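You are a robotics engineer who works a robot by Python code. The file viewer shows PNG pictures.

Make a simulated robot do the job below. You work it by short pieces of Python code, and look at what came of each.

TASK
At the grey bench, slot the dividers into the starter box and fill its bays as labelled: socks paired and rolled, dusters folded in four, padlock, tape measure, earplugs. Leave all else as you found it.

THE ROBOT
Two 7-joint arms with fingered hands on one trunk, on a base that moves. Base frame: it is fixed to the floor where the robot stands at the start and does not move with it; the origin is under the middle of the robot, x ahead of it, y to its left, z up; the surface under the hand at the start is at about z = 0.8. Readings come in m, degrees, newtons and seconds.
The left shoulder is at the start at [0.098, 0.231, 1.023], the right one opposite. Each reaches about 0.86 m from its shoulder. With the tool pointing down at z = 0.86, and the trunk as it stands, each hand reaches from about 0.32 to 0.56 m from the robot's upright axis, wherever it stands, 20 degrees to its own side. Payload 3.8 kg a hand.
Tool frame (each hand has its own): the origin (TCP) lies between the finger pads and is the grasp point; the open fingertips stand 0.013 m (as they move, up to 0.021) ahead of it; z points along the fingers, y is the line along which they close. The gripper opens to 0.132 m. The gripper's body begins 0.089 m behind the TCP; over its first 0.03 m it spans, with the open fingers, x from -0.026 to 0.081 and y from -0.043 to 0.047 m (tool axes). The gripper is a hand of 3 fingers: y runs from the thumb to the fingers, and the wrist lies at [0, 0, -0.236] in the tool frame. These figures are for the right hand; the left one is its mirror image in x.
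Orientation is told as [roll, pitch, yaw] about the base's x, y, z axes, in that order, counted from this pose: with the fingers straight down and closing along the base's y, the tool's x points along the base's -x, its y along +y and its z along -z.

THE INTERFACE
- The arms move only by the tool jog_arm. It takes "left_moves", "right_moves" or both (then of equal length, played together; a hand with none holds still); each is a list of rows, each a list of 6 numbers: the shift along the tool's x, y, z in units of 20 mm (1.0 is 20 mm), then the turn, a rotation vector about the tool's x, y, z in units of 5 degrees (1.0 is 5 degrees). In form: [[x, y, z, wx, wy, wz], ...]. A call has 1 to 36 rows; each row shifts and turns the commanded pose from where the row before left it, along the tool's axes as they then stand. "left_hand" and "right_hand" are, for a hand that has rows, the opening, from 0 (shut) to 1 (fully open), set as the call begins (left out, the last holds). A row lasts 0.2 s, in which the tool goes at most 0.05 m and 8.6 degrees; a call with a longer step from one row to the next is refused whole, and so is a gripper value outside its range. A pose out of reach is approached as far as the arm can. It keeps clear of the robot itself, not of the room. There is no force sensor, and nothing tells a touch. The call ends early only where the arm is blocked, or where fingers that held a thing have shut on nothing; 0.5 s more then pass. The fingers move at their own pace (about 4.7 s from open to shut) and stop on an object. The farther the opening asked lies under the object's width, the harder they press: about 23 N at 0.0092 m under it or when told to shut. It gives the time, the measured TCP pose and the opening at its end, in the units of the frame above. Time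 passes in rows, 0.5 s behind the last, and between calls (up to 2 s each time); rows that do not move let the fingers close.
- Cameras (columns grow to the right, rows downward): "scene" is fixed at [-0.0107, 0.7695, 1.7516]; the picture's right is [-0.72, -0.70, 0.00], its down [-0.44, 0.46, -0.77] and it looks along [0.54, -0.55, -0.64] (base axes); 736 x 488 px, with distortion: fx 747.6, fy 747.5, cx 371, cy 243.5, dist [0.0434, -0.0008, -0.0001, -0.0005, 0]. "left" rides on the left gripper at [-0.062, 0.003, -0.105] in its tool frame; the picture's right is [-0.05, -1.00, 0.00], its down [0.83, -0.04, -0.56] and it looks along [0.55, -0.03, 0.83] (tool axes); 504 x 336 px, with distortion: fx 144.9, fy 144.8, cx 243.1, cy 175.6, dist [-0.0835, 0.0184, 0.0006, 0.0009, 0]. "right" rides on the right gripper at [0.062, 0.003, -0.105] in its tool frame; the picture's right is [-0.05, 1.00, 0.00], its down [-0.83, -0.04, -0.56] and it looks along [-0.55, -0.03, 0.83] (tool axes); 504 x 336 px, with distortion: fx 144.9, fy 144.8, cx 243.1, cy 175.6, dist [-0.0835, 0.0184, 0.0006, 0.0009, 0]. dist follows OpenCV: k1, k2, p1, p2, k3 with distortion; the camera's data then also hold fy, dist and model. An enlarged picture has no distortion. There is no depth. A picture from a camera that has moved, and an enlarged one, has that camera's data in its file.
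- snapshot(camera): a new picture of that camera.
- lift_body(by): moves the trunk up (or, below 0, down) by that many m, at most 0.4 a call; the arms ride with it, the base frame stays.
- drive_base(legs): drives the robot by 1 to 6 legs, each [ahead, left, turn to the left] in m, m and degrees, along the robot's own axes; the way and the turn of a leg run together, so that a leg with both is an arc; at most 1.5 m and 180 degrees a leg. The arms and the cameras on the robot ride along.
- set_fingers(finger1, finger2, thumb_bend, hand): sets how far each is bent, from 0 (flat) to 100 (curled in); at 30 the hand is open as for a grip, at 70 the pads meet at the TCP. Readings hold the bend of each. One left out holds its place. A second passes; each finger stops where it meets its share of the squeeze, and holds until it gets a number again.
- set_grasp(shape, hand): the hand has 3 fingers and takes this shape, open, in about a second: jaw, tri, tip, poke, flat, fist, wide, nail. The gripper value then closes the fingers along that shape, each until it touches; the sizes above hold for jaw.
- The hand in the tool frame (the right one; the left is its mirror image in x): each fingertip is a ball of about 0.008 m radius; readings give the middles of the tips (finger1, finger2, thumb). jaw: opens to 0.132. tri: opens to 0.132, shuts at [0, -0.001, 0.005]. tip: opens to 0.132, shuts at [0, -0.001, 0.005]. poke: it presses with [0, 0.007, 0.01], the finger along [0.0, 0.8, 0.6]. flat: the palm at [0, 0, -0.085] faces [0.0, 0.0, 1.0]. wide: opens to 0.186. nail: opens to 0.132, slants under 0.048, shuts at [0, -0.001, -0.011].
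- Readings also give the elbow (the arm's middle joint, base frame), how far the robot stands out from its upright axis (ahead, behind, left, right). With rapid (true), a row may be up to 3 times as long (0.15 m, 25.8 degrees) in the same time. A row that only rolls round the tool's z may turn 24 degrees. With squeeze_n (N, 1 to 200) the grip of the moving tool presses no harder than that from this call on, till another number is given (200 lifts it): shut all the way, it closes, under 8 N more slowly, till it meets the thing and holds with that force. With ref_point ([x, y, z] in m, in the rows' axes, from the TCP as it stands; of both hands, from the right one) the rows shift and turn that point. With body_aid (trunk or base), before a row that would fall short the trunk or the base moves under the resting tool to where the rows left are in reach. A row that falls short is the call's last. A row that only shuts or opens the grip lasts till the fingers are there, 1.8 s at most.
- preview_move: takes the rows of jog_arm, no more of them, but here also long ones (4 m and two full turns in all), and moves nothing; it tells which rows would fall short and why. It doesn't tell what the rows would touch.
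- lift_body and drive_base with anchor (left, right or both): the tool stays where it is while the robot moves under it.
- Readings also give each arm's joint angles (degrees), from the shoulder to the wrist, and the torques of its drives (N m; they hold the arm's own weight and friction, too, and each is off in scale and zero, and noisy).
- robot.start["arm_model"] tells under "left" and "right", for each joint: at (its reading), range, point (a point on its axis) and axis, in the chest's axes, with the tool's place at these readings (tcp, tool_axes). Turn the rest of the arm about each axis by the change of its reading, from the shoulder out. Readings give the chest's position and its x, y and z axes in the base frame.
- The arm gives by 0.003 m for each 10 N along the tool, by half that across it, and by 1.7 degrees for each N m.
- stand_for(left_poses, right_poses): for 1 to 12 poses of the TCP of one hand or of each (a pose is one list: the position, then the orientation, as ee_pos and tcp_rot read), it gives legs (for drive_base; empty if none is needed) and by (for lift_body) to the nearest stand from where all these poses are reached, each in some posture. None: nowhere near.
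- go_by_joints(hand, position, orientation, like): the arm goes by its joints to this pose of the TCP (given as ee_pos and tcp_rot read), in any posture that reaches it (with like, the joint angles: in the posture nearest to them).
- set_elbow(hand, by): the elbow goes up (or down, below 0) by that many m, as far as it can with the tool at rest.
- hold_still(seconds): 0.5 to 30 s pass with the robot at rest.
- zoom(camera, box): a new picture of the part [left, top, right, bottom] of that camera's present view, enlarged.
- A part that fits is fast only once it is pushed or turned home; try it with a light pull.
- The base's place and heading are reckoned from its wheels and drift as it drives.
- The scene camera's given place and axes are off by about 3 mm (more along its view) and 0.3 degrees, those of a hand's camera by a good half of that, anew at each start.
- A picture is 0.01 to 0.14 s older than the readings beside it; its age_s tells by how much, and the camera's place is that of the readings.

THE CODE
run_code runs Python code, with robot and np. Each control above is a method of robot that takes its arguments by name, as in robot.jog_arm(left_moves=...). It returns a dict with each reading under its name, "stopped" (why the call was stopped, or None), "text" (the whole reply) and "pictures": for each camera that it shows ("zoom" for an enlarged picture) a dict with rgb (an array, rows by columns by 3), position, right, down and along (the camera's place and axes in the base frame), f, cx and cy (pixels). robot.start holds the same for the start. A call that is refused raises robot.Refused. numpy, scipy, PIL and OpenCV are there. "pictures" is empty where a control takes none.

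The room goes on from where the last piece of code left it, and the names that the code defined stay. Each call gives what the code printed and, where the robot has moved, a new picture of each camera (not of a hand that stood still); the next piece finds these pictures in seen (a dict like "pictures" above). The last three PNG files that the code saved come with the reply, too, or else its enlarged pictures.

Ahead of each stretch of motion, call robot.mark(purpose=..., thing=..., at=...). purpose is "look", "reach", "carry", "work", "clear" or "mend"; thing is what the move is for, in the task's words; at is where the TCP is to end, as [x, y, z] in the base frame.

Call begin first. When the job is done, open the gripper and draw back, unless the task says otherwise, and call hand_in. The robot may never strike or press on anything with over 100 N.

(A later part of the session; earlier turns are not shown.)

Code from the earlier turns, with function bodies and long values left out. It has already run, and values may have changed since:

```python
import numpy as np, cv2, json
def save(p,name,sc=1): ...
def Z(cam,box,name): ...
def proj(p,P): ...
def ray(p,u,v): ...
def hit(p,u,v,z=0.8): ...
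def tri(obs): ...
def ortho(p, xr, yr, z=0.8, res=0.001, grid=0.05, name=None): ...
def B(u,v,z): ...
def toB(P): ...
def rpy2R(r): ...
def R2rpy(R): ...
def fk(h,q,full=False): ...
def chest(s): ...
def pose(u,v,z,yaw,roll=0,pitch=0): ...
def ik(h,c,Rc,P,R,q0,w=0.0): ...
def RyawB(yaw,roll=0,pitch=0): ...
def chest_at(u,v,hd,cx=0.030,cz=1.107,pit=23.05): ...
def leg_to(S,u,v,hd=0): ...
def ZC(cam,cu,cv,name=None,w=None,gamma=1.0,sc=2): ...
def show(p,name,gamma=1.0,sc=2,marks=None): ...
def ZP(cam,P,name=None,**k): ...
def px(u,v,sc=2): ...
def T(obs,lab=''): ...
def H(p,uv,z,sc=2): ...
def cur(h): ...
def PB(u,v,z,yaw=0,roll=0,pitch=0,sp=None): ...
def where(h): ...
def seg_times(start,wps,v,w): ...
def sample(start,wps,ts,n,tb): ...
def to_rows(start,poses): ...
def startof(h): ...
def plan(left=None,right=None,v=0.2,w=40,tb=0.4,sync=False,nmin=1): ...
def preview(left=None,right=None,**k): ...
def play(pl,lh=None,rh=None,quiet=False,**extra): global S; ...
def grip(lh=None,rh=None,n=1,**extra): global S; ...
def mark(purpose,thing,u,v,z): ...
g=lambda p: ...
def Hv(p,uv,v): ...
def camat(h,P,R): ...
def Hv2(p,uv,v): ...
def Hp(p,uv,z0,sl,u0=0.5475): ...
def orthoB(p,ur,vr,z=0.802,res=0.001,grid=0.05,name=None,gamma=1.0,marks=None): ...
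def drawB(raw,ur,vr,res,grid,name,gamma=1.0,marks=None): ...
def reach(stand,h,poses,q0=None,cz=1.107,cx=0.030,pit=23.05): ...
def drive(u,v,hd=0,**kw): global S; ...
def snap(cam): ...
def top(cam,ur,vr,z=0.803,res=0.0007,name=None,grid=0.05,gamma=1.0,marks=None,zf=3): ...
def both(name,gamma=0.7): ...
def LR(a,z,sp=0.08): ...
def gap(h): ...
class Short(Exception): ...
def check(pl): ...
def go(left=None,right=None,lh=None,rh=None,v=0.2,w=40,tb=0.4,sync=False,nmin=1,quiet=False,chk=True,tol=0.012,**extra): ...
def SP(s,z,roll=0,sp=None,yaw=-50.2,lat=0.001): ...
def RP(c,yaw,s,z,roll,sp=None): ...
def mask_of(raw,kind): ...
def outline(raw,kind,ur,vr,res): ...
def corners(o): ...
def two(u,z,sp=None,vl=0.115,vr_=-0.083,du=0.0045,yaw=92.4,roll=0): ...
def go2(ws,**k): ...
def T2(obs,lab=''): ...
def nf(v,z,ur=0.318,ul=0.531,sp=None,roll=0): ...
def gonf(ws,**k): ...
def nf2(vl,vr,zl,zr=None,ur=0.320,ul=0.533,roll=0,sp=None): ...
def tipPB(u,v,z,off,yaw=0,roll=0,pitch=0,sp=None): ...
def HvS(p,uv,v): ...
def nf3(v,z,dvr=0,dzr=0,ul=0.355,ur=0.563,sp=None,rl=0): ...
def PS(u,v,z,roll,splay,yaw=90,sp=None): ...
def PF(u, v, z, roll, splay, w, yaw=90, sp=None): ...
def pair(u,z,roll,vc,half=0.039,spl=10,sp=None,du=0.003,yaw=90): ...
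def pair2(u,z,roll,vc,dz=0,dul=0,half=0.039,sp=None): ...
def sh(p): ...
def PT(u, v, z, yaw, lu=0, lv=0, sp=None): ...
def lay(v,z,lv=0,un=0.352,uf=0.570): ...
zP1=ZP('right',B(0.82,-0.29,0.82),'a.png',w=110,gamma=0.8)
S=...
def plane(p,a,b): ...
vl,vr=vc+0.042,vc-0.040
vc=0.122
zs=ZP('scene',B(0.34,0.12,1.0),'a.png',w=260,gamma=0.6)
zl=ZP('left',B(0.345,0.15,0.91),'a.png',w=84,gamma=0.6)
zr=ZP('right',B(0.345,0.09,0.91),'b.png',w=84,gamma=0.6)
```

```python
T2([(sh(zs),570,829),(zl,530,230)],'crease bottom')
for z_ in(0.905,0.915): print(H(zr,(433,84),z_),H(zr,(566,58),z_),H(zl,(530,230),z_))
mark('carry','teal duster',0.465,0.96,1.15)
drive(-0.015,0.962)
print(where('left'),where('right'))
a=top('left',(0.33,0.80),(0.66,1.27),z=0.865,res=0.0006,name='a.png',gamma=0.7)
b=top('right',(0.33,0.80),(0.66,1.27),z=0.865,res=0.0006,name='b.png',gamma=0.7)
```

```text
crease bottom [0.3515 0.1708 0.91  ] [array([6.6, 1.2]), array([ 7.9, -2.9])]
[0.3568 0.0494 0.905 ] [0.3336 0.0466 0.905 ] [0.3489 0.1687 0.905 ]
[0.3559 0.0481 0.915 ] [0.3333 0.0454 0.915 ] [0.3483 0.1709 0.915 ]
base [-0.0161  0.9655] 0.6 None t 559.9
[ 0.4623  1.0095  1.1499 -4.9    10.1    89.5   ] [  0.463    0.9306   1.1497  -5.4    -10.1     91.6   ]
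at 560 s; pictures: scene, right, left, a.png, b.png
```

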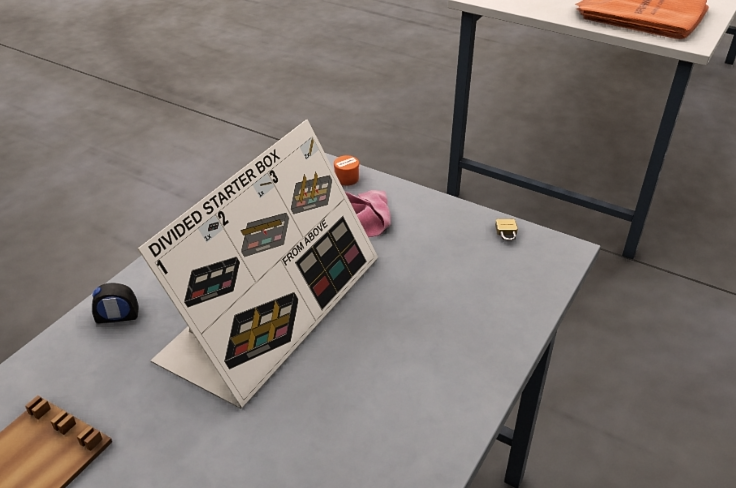

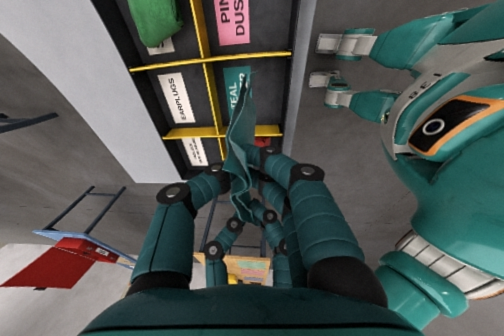

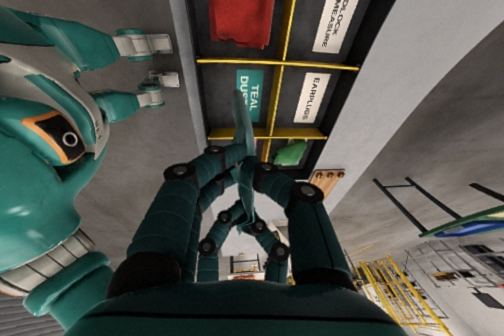

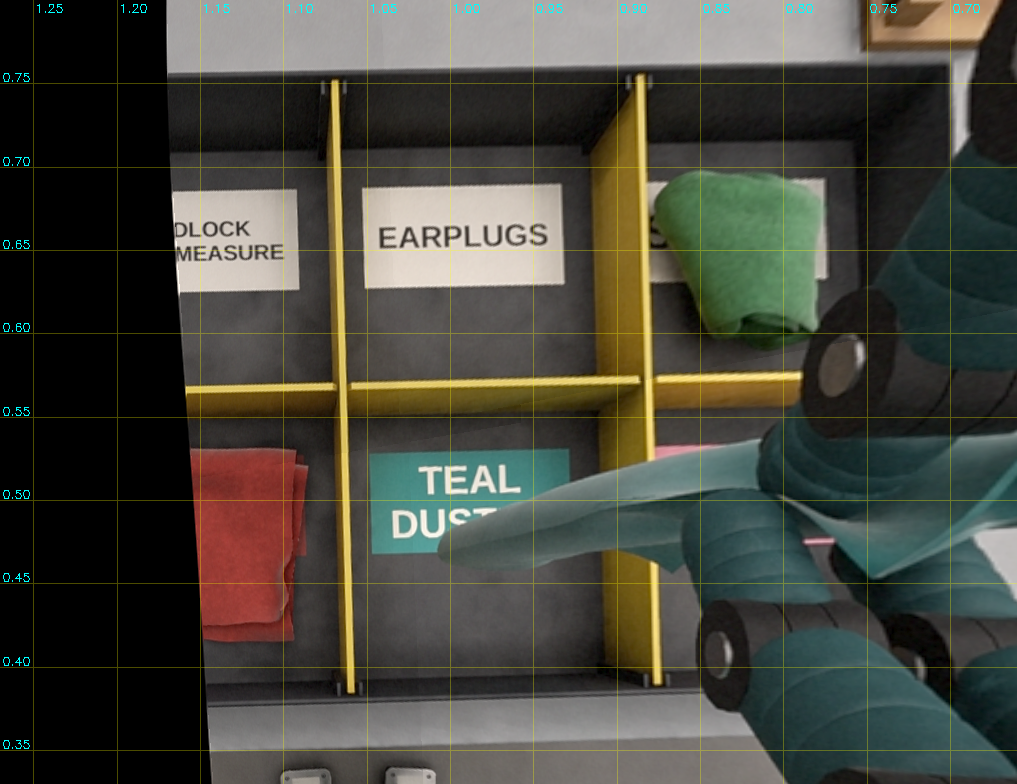

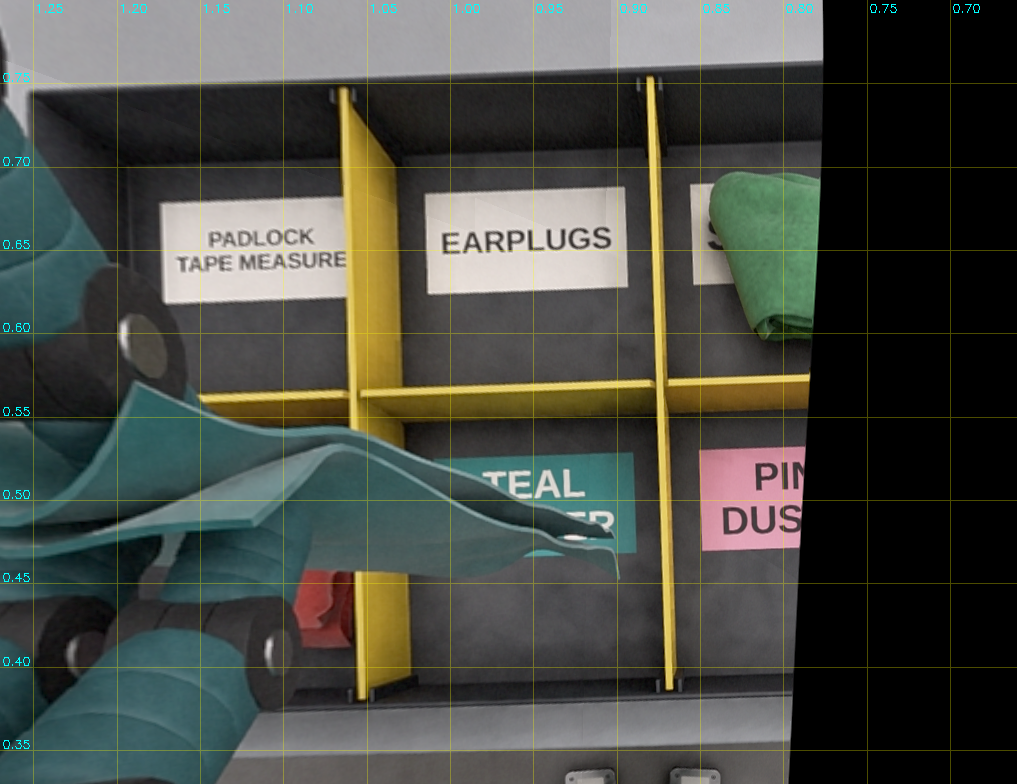

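```python
vc=0.968
mark('carry','teal duster',0.415,vc,1.068)
gonf([pair2(0.44,1.125,3,vc,dz=0.003,half=0.040),pair2(0.415,1.068,8,vc,dz=0.004,half=0.040)],v=0.09,w=20)
zl=ZP('left',B(0.42,1.0,0.84),'a.png',w=140,gamma=0.6)
zr=ZP('right',B(0.42,0.93,0.84),'b.png',w=140,gamma=0.6)
```

```text
left [ 0.4172  1.0084  1.0701  7.9    10.     92.4   ] err mm [0.2 0.4 0.1] deg [-0.1 -0.2  0. ] grip 0.0 t 561.9
right [ 0.414   0.9285  1.0666  8.1    -9.6    89.5   ] err mm [-0.   0.5  0.6] deg [-0.3 -0.  -0.1] grip 0.0 t 561.9
at 563 s; pictures: scene, right, left, a.png, b.png
```

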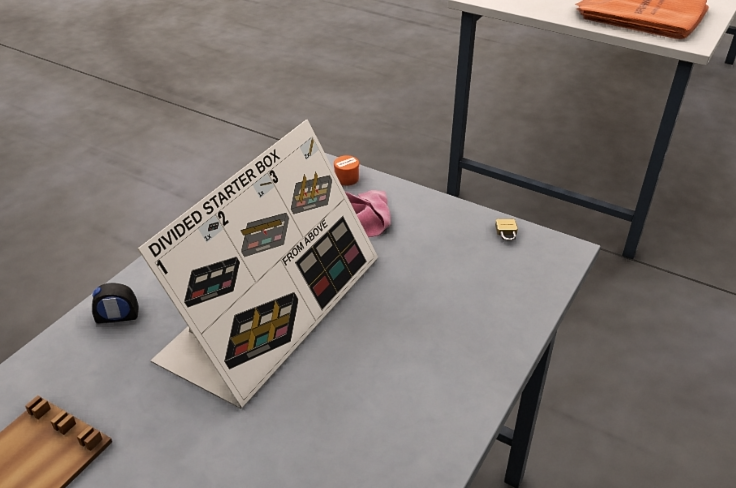

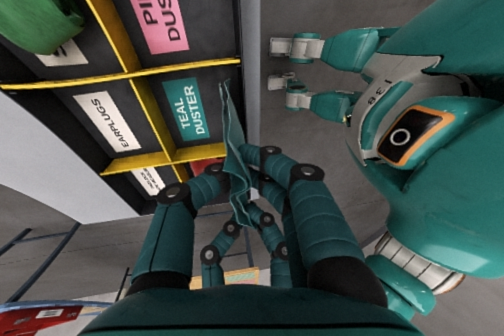

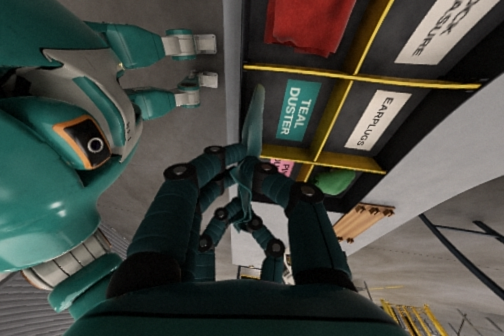

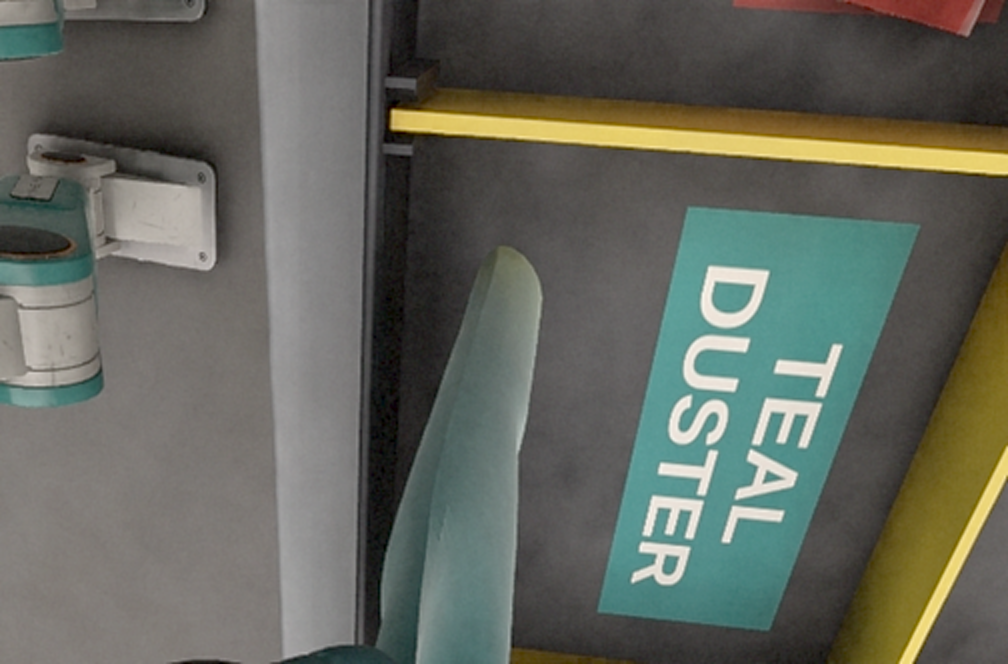

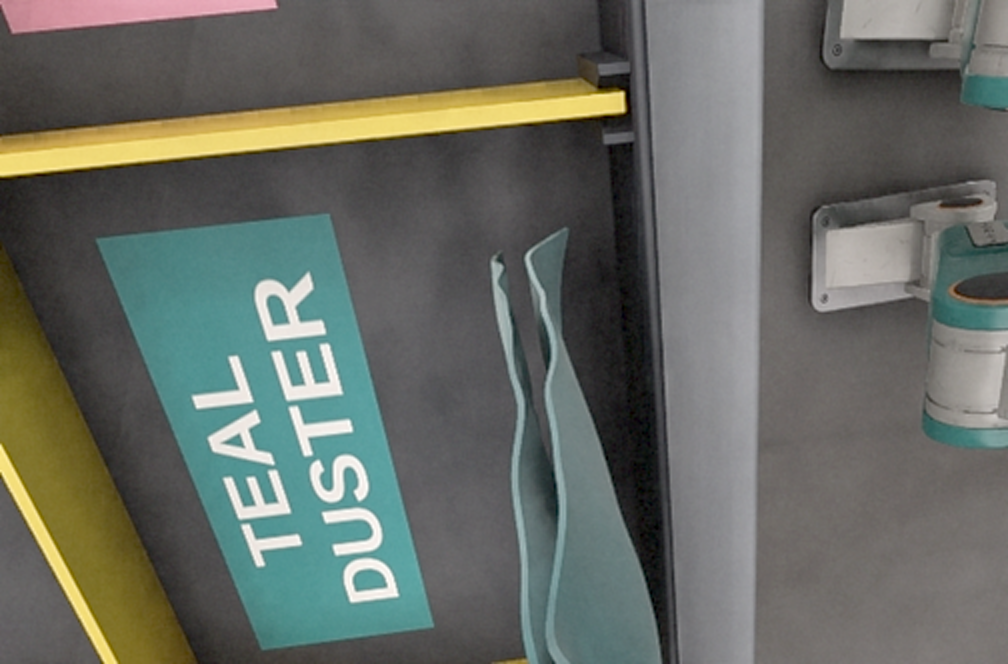

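```python
print(H(zl,(502,247),0.829),H(zr,(498,254),0.827),H(zr,(568,229),0.827))
print(H(zl,(392,120),0.865),H(zr,(625,100),0.865),H(zl,(410,200),0.804),H(zr,(612,200),0.804))
```

```text
[0.4167 1.0276 0.829 ] [0.4218 0.9048 0.827 ] [0.4002 0.8998 0.827 ]
[0.3858 1.0586 0.865 ] [0.3864 0.8688 0.865 ] [0.3849 1.0329 0.804 ] [0.384  0.8964 0.804 ]
at 563 s; pictures: none, as the robot has not moved
```

```python
mark('work','teal duster',0.572,vc,0.90)
P2=lambda u,z,r,dz=0.004: pair2(u,z,r,vc,dz=dz,half=0.040)
gonf([P2(0.422,1.049,10),P2(0.452,1.037,12),P2(0.48,1.021,12),P2(0.555,0.938,10,0.002),P2(0.570,0.902,3,0)],v=0.08,w=20)
a=top('left',(0.36,0.62),(0.85,1.09),z=0.808,res=0.0003,name='a.png',gamma=0.6)
b=top('right',(0.36,0.62),(0.85,1.09),z=0.808,res=0.0003,name='b.png',gamma=0.6)
```

```text
left [ 0.5723  1.0081  0.9028  3.2    10.1    91.6   ] err mm [0.3 0.1 0.8] deg [-0.1  0.1  0. ] grip 0.0 t 566.7
right [ 0.5686  0.929   0.9016  3.5    -9.8    90.7   ] err mm [-0.4  1.  -0.4] deg [-0.2  0.4  0.3] grip 0.0 t 566.7
at 567 s; pictures: scene, right, left, a.png, b.png
```

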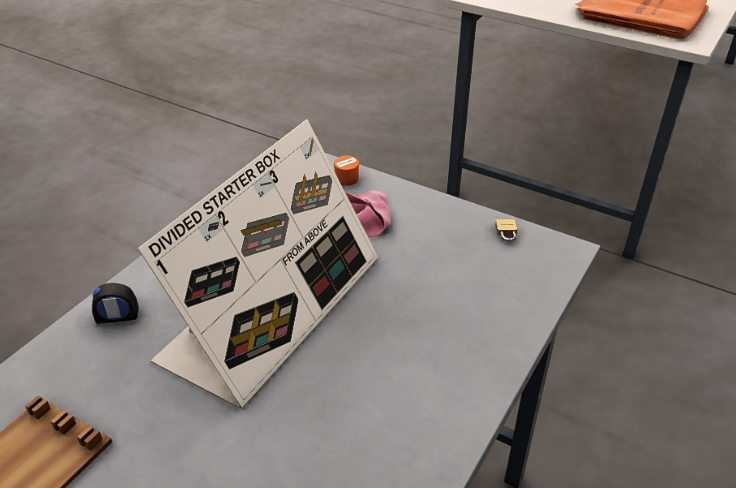

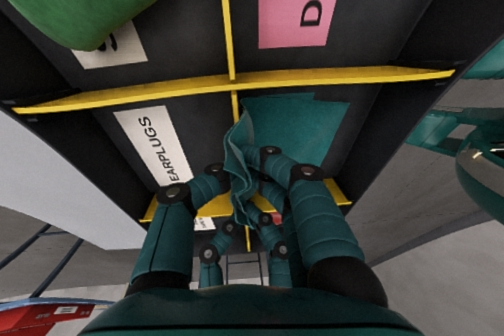

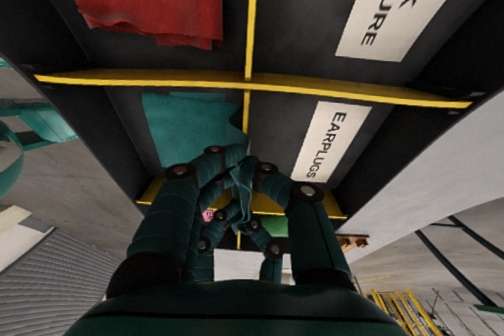

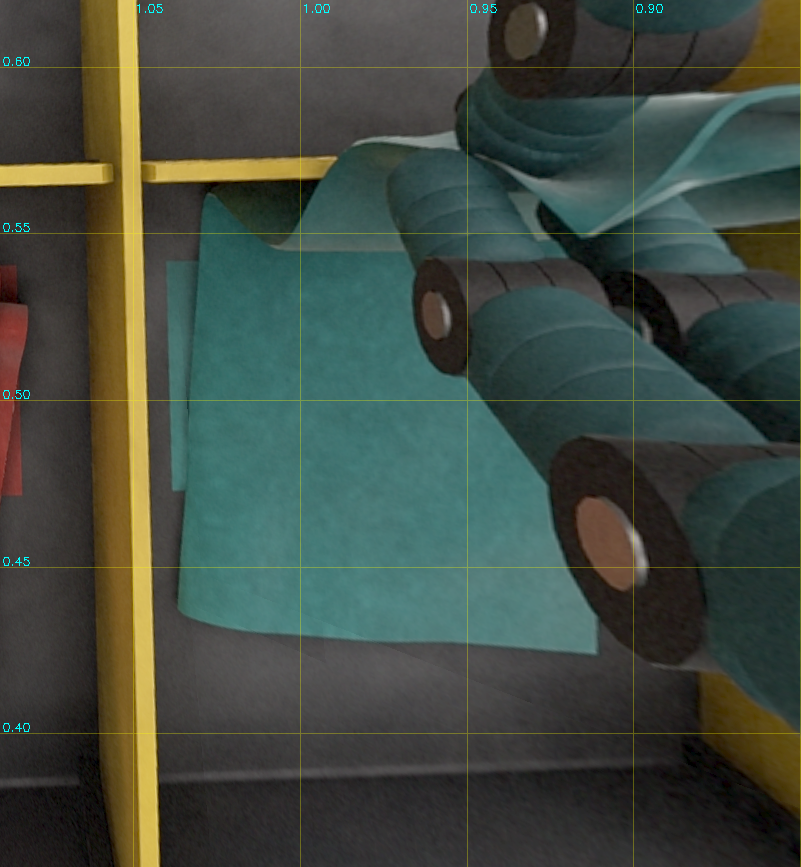

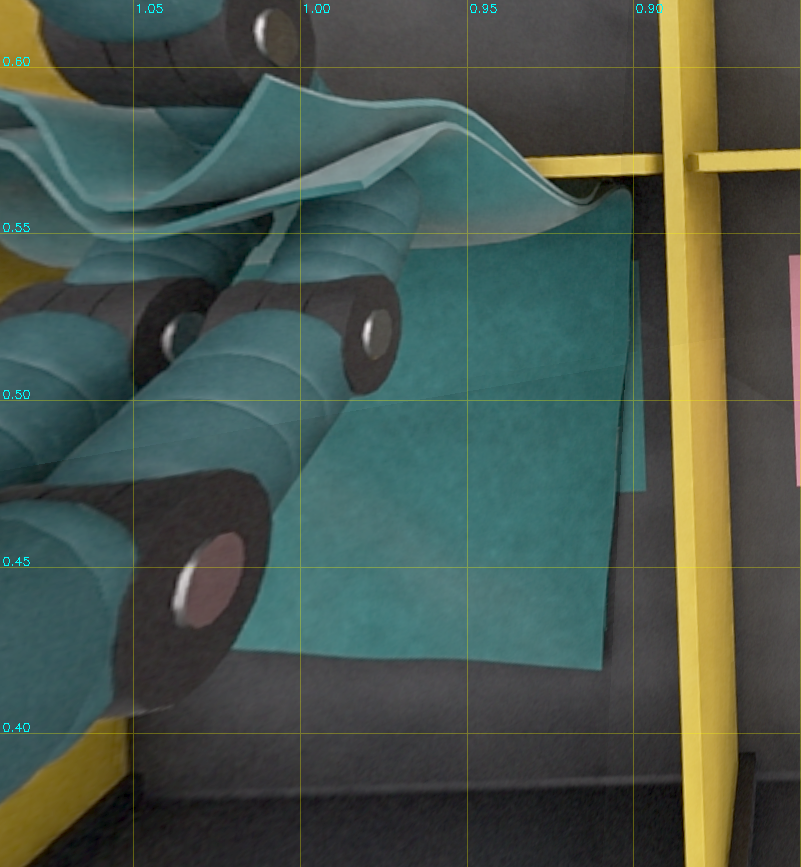

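```python
mark('work','teal duster',0.459,0.972,0.836)
gonf([pair2(0.53,0.897,0,0.969,half=0.040,dul=0.002),pair2(0.496,0.868,0,0.971,half=0.040,dul=0.004),pair2(0.457,0.837,0,0.972,half=0.040,dul=0.005)],v=0.06,w=15)
zl=ZP('left',B(0.47,1.01,0.82),'a.png',w=220,gamma=0.6)
zr=ZP('right',B(0.47,0.93,0.82),'b.png',w=220,gamma=0.6)
```

```text
left [ 0.4648  1.0125  0.8371 -0.1    10.1    91.    ] err mm [0.8 0.5 0.1] deg [-0.1 -0.1  0. ] grip 0.0 t 569.9
right [  0.4561   0.9328   0.8372  -0.2    -10.1     91.3   ] err mm [0.1 0.8 0.2] deg [ 0.1 -0.2  0.3] grip 0.0 t 569.9
at 570 s; pictures: scene, right, left, a.png, b.png
```

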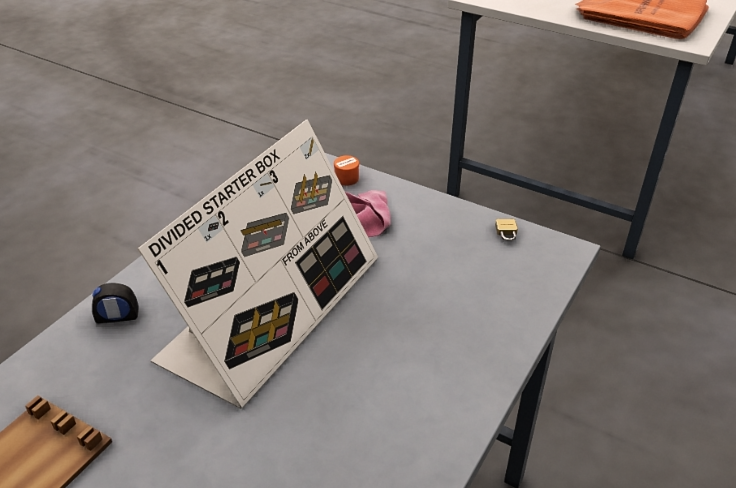

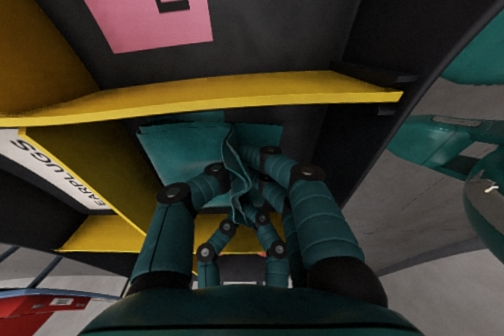

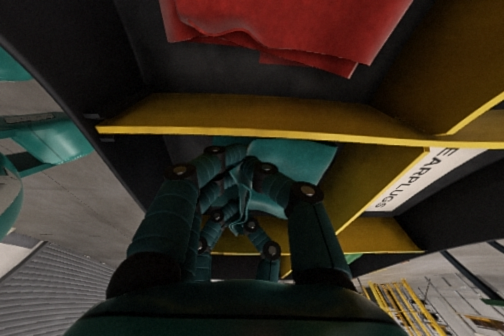

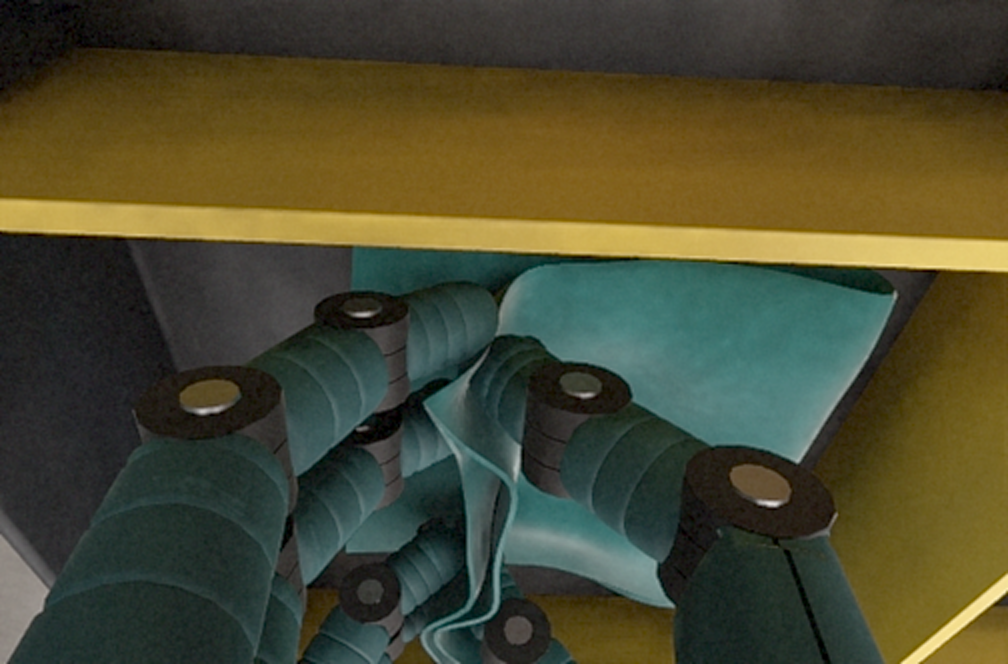

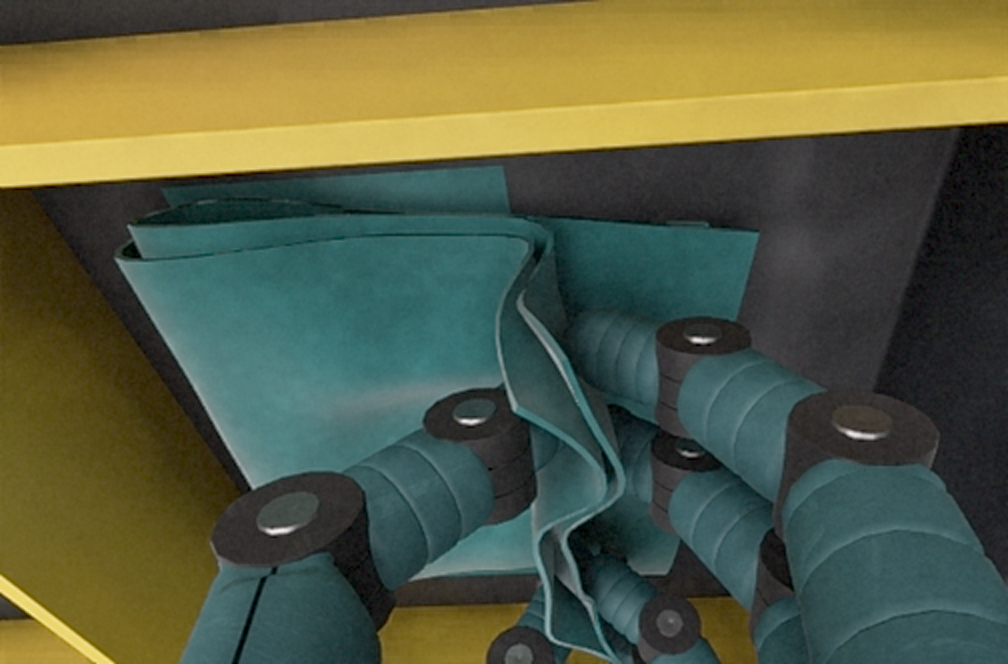

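```python
print(H(zl,(893,293),0.814),H(zl,(353,260),0.808),H(zr,(120,258),0.814),H(zr,(757,233),0.808))
```

```text
[0.5532 1.026  0.814 ] [0.4357 1.0221 0.808 ] [0.5494 0.91   0.814 ] [0.4188 0.9117 0.808 ]
at 570 s; pictures: none, as the robot has not moved
```

```python
Q=lambda u,z,r: pair2(u,z,r,0.972,half=0.040,dul=0.012)
gonf([Q(0.453,0.836,0)],v=0.03)
mark('clear','teal duster',0.45,0.972,0.97)
grip(lh=0.1,rh=0.1)
gonf([Q(0.444,0.841,3),Q(0.431,0.856,8),Q(0.422,0.885,8),Q(0.45,0.98,0)],v=0.08,w=25)
a=top('left',(0.36,0.62),(0.85,1.09),z=0.815,res=0.0003,name='a.png',gamma=0.6)
b=top('right',(0.36,0.62),(0.85,1.09),z=0.815,res=0.0003,name='b.png',gamma=0.6)
```

```text
left [ 0.4674  1.0124  0.8366 -0.1    10.1    90.9   ] err mm [0.4 0.4 0.6] deg [-0.1 -0.1 -0.1] grip 0.0 t 570.8
right [  0.4528   0.9329   0.8355  -0.1    -10.1     91.3   ] err mm [ 0.8  0.9 -0.5] deg [ 0.1 -0.1  0.3] grip 0.0 t 570.8
left [ 0.4675  1.0132  0.8361 -0.1    10.     91.    ] grip 0.0151 [66.0, 66.0, 66.0] None
right [  0.4518   0.9322   0.8356  -0.1    -10.1     91.2   ] grip 0.0135 [66.0, 66.0, 66.0] None
left [ 0.4642  1.0135  0.9803  0.2    10.     91.2   ] err mm [0.2 1.5 0.3] deg [-0.   0.2  0.2] grip 0.0149 t 574.9
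right [ 0.4489  0.9319  0.9804  0.2    -9.9    91.    ] err mm [-0.1 -0.1  0.4] deg [-0.1  0.2  0. ] grip 0.013 t 574.9
at 575 s; pictures: scene, right, left, a.png, b.png
```

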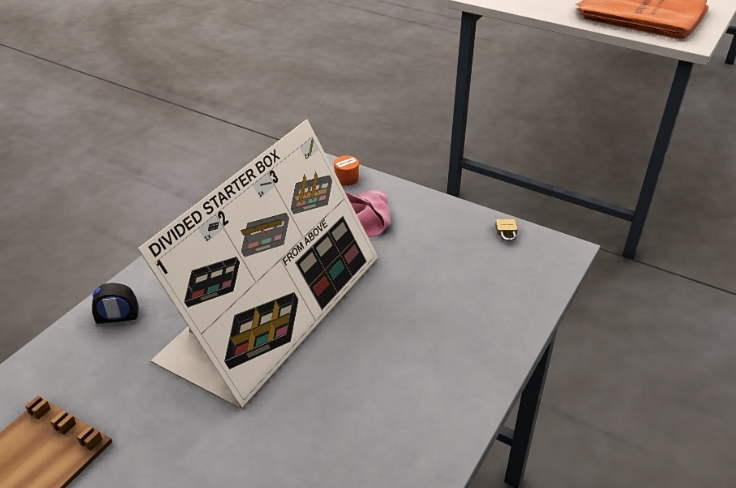

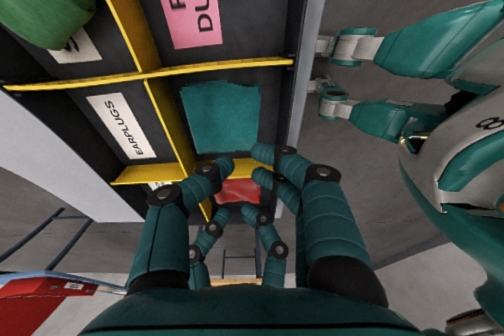

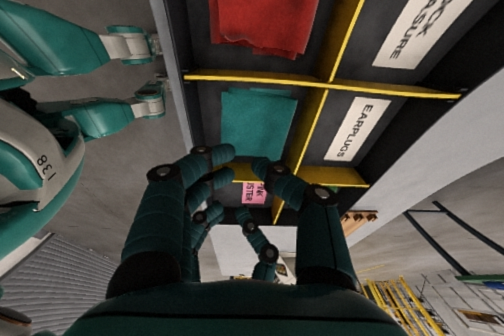

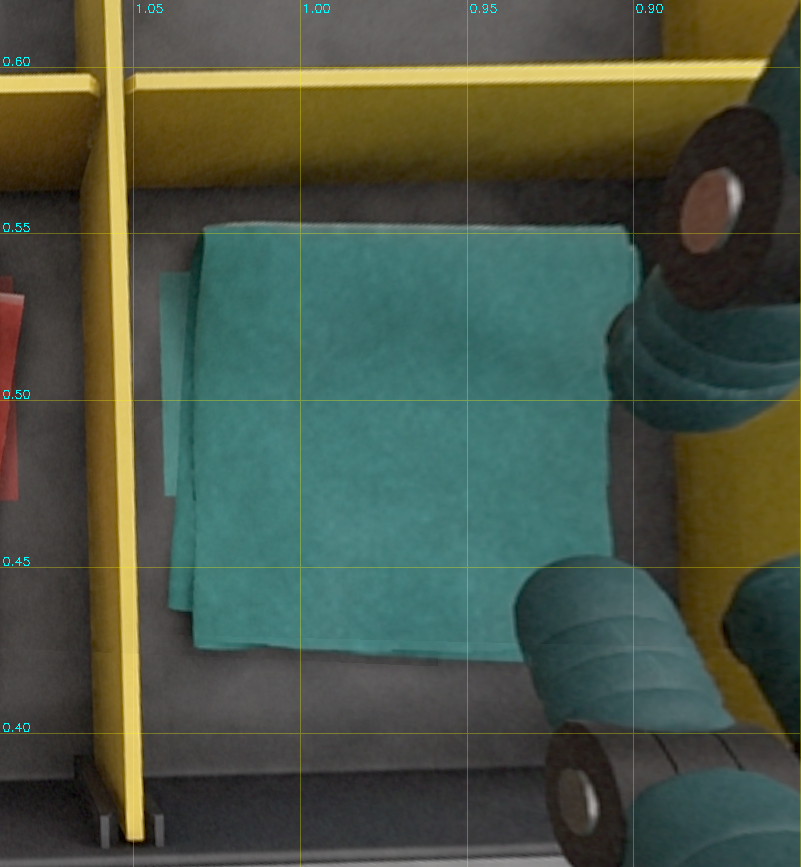

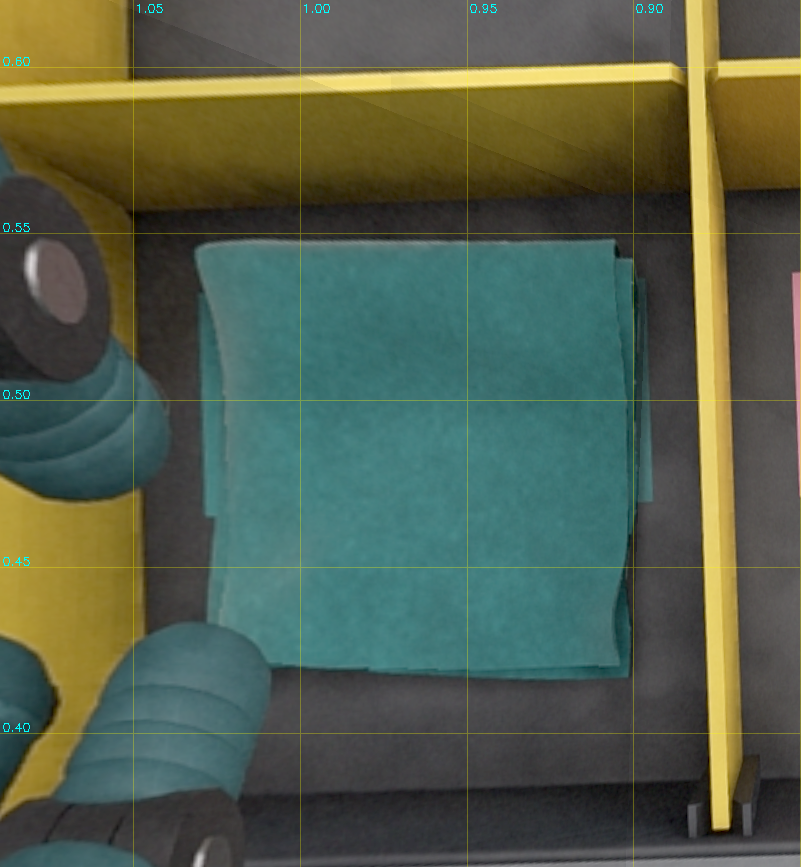

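```python
zs=ZP('scene',B(0.80,-0.29,0.82),'a.png',w=100,gamma=0.8)
for uv in [(782,612),(725,650),(802,470),(520,392),(390,410),(450,570),(510,612),(330,10),(435,300)]:
    print(uv,H(zP1,uv,0.803),H(zP1,uv,0.83))
print(toB(np.array(zP1['position'])))
raw=orthoB(zP1,(0.68,0.98),(-0.44,-0.14),0.812,0.0004); drawB(raw,(0.68,0.98),(-0.44,-0.14),0.0004,0.05,'b.png',0.8,None)
raw=orthoB(sh(zs),(0.68,0.98),(-0.44,-0.14),0.812,0.0004); drawB(raw,(0.68,0.98),(-0.44,-0.14),0.0004,0.05,'c.png',0.8,None)
```

```text
(782, 612) [ 0.8048 -0.2007  0.803 ] [ 0.7533 -0.2083  0.83  ]
(725, 650) [ 0.8553 -0.1894  0.803 ] [ 0.7979 -0.1983  0.83  ]
(802, 470) [ 0.7486 -0.2406  0.803 ] [ 0.7036 -0.2436  0.83  ]
(520, 392) [ 0.871  -0.2775  0.803 ] [ 0.8118 -0.2762  0.83  ]
(390, 410) [ 0.964  -0.2835  0.803 ] [ 0.8939 -0.2815  0.83  ]
(450, 570) [ 1.015  -0.2298  0.803 ] [ 0.939 -0.234  0.83 ]
(510, 612) [ 0.9928 -0.2111  0.803 ] [ 0.9194 -0.2175  0.83  ]
(330, 10) [ 0.8333 -0.3653  0.803 ] [ 0.7784 -0.3538  0.83  ]
(435, 300) [ 0.8827 -0.3055  0.803 ] [ 0.8221 -0.3009  0.83  ]
[ 0.3627 -0.266   1.0346]
at 575 s; pictures: a.png, b.png, c.png
```

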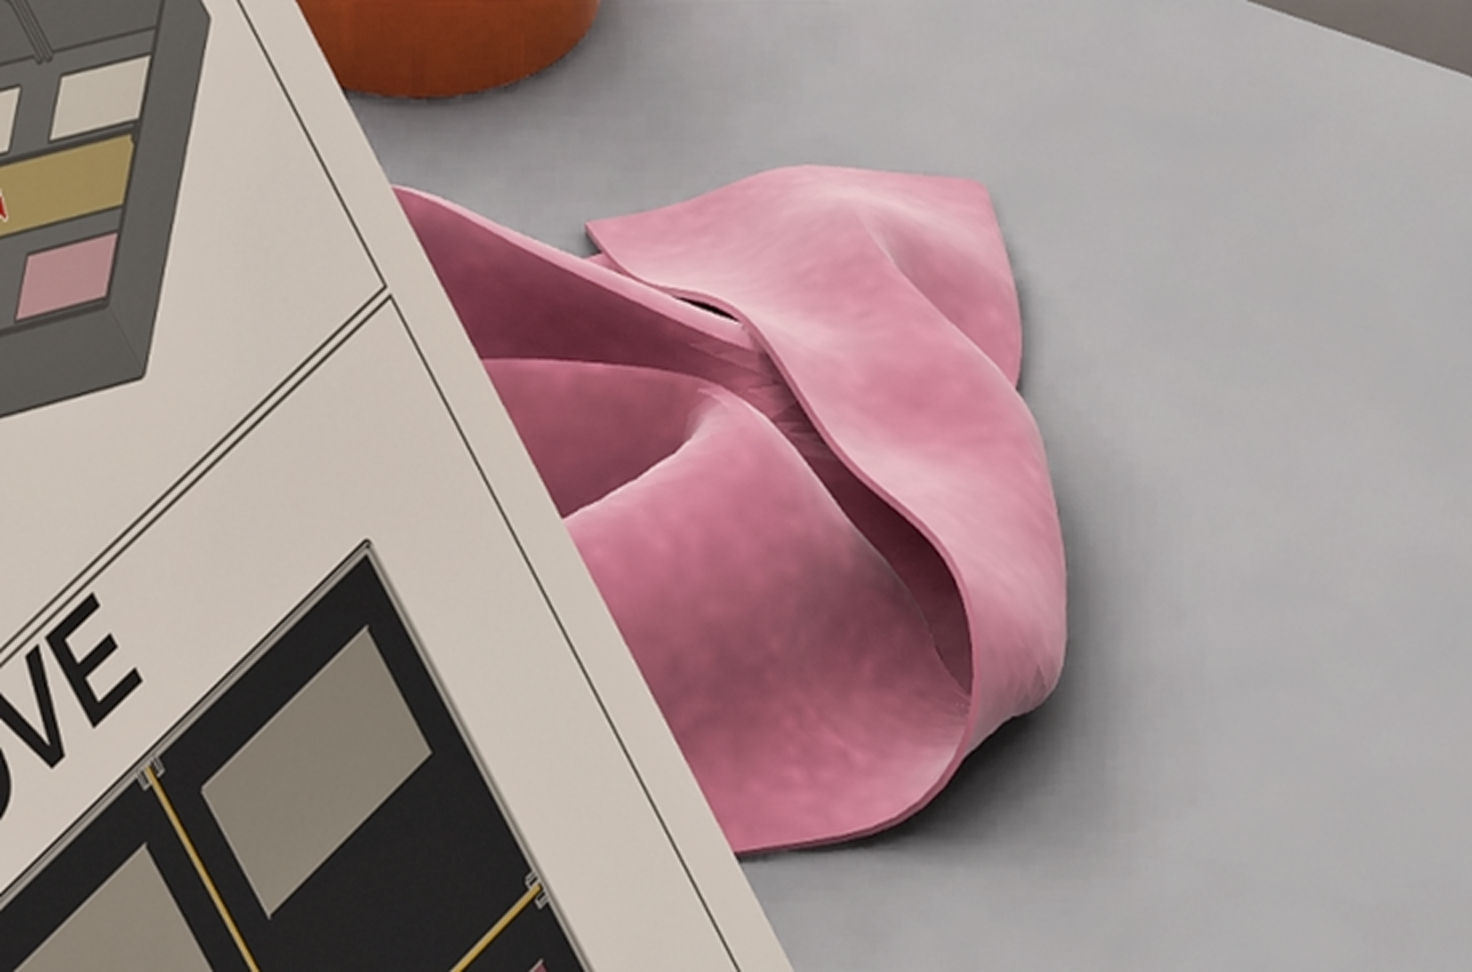

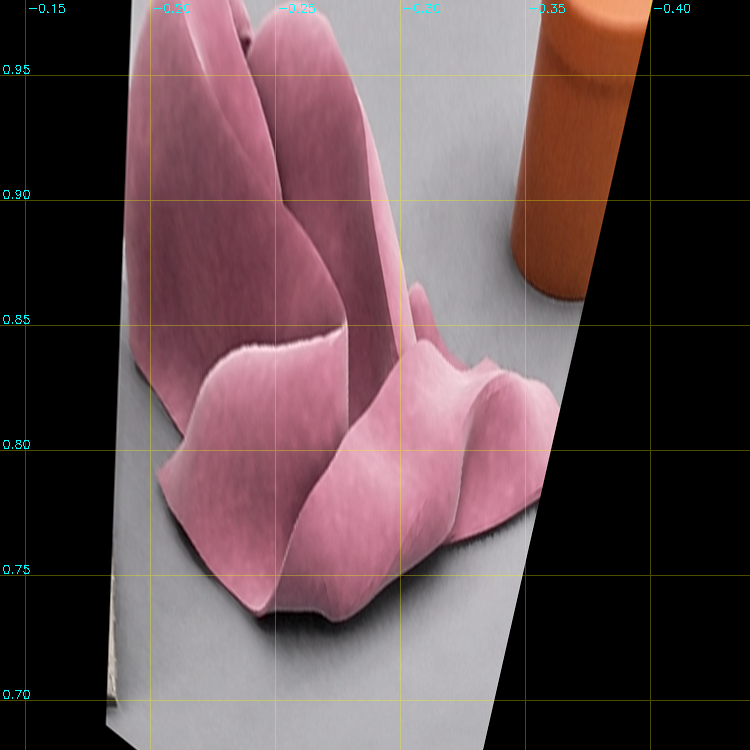

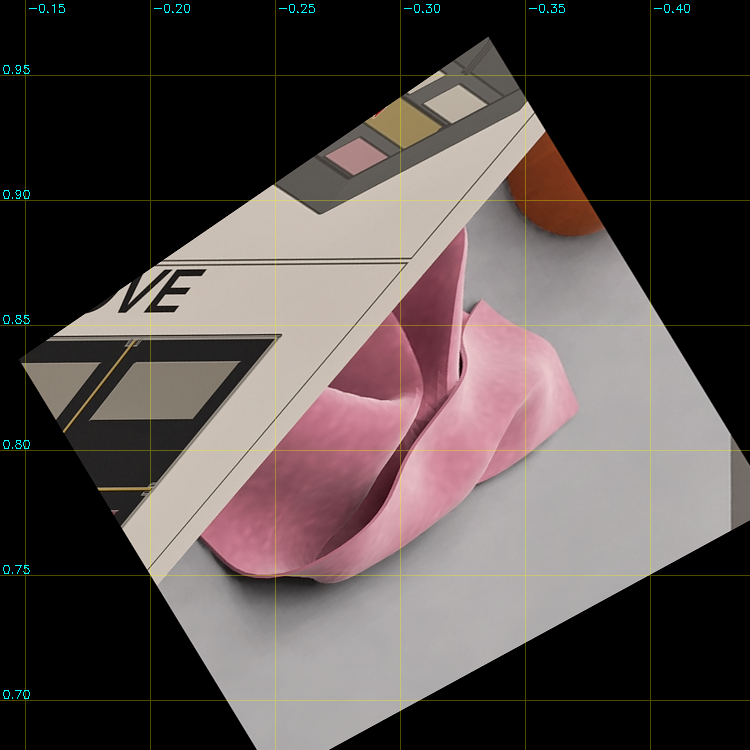

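```python
p=sh(snap('scene'))
print(S['stands out'],S['chest position'],S['trunk travel left (down, up)'])
for uv,z in [((450,5),0.78),((715,62),0.78),((455,195),0),((630,256),0),((515,484),0),((598,245),0.8)]: print(uv,H(p,uv,z,1))
T2([(sh(zs),588,222),(zP1,418,290)],'corner A?')
print(H(sh(zs),(588,222),0.805),H(sh(zs),(588,222),0.815),H(sh(zs),(988,184),0.803))
print(H(sh(zs),(430,97),0.8),H(sh(zs),(598,5),0.8))
for yaw in (0,45,90,135):
    print(yaw,reach((0.22,-0.45,0),'left',[PT(0.80,-0.335,0.97,yaw,lu=8),PT(0.845,-0.335,0.815,yaw,lu=8)]))
```

```text
[0.54, 0.28, 0.42, 0.42] [-0.196, 0.9462, 1.1063] [-0.405, 0.076]
(450, 5) [ 1.1888 -1.4259  0.78  ]
(715, 62) [ 0.3561 -1.4381  0.78  ]
(455, 195) [ 1.1324 -1.4767  0.    ]
(630, 256) [ 0.4307 -1.4668  0.    ]
(515, 484) [ 0.4187 -0.392   0.    ]
(598, 245) [ 0.37   -0.4485  0.8   ]
corner A? [ 0.8441 -0.3079  0.8273] [array([ 0.6, 17.6]), array([-12.4,  -3.1])]
[ 0.8653 -0.3411  0.805 ] [ 0.8579 -0.3294  0.815 ] [ 0.8215 -0.3823  0.803 ]
[ 0.9062 -0.3617  0.8   ] [ 0.8976 -0.3952  0.8   ]
0 [(62, 19, [158, 45, -140, 116, 90, -35, -170]), (46, 15, [140, 34, -145, 99, 83, -23, -170])]
45 [(0, 0, [124, 54, -88, 86, 101, -82, -167]), (3, 1, [109, 45, -90, 75, 90, -70, -170])]
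90 [(0, 0, [128, 54, -94, 86, 104, -79, -123]), (0, 0, [113, 44, -98, 73, 97, -66, -127])]
135 [(0, 0, [130, 54, -97, 86, 106, -77, -78]), (0, 0, [115, 44, -101, 73, 99, -64, -82])]
at 575 s; pictures: none, as the robot has not moved
```

```python
import linecache
ks=sorted([k for k in linecache.cache if k.startswith('code')],key=lambda s:int(s[4:]))
print(ks[-5:])
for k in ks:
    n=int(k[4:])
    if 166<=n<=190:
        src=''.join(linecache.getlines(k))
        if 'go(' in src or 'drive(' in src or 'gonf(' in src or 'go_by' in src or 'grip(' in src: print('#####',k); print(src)
```

```text
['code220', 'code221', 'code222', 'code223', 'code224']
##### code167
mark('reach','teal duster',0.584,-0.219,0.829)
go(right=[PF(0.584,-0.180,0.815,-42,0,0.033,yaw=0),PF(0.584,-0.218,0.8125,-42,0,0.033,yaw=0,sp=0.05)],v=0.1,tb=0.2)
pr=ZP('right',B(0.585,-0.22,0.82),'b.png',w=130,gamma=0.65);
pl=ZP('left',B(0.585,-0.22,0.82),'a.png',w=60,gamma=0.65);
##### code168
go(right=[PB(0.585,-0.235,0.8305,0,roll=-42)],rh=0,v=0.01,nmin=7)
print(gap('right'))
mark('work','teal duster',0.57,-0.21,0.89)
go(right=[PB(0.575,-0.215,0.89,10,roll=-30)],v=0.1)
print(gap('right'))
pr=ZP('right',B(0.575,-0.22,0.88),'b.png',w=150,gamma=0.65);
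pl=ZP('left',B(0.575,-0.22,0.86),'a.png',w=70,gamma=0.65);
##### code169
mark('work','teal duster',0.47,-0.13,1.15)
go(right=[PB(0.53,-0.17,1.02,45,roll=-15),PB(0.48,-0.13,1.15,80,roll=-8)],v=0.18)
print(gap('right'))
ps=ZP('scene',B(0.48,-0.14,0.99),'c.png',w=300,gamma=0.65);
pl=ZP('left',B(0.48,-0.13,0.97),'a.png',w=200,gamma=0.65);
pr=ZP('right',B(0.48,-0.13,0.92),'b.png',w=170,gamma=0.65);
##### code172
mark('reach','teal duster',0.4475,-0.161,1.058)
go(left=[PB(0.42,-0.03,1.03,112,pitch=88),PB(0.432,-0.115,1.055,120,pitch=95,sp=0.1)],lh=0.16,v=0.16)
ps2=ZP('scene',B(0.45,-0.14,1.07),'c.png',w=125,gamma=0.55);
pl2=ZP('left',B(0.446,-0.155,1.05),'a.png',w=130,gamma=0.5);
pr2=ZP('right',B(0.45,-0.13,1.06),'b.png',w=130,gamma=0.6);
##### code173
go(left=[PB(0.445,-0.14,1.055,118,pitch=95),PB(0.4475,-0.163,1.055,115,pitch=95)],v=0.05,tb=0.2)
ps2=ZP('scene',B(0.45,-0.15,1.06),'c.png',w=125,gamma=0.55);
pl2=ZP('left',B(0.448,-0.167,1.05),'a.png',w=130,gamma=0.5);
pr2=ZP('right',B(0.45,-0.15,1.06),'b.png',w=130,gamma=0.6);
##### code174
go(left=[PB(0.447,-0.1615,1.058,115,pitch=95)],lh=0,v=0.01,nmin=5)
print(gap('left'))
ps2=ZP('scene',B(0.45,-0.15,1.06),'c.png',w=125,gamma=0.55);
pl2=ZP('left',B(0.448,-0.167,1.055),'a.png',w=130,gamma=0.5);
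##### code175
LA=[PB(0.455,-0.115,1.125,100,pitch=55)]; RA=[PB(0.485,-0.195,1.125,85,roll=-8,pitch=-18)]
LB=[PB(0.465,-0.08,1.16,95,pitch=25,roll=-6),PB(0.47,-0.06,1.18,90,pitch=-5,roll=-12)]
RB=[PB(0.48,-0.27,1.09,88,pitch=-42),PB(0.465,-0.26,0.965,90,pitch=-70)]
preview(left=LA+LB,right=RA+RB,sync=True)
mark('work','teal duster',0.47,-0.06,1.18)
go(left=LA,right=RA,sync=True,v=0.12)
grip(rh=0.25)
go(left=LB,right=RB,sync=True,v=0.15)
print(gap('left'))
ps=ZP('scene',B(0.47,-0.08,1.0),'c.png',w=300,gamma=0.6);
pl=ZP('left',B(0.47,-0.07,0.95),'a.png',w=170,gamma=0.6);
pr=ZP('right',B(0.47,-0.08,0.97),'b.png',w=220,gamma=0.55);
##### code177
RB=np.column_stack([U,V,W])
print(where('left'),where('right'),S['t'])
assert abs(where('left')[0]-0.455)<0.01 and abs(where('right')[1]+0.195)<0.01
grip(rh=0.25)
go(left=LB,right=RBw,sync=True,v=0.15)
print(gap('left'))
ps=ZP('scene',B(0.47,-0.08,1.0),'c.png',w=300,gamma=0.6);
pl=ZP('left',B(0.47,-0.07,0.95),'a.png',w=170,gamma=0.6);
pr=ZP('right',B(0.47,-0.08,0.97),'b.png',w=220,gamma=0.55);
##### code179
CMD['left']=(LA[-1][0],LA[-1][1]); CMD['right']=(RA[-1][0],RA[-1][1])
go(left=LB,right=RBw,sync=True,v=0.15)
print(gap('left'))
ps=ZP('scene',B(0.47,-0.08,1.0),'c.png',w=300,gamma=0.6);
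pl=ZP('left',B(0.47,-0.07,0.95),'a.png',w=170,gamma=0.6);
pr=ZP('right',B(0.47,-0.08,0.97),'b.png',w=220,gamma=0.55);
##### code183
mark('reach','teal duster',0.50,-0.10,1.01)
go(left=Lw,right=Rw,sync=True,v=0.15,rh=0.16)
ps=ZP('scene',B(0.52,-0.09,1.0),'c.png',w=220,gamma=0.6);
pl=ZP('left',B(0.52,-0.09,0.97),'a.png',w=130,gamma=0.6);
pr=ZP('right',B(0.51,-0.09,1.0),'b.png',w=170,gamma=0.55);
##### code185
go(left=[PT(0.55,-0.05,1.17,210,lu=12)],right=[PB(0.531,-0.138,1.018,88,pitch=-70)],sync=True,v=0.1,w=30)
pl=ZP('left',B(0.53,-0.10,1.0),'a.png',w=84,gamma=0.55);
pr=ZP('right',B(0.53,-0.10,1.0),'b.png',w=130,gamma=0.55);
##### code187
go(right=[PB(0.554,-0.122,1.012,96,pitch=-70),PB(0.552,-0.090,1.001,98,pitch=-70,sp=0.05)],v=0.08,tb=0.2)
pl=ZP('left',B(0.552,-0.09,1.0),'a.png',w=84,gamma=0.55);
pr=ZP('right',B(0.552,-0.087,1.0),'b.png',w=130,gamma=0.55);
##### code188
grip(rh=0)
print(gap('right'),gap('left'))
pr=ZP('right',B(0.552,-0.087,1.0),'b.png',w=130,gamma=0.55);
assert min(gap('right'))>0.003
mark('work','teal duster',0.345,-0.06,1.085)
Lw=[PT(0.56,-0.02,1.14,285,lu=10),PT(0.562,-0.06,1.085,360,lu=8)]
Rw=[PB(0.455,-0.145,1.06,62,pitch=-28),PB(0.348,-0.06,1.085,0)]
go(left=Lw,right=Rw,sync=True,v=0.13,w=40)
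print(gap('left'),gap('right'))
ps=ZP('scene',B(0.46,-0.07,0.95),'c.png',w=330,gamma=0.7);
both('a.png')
at 575 s; pictures: none, as the robot has not moved
```

```python
mark('reach','pink duster',0.76,-0.27,0.83)
drive(0.02,-0.08)
print(where('left'),where('right'))
zr=ZP('right',B(0.80,-0.28,0.82),'a.png',w=130,gamma=0.8)
zl=ZP('left',B(0.80,-0.28,0.82),'b.png',w=100,gamma=0.8)
p=snap('scene')
for h in('left','right'):
    P,R=cur(h); print(h,[np.round(proj(sh(p),P+R@np.array(f))*1,1) for f in S[h+'_fingertips']])
```

```text
base [ 0.0255 -0.0891] 0.2 None t 584.2
[ 0.5053 -0.0447  0.9802  0.2     9.9    90.9   ] [ 0.489  -0.1256  0.98    0.2    -9.9    90.7   ]
left [array([456.8, 278.7]), array([463. , 268.6]), array([442.2, 266.7])]
right [array([493.4, 246.2]), array([487.8, 252.3]), array([473.6, 242.9])]
at 584 s; pictures: scene, right, left, a.png, b.png
```

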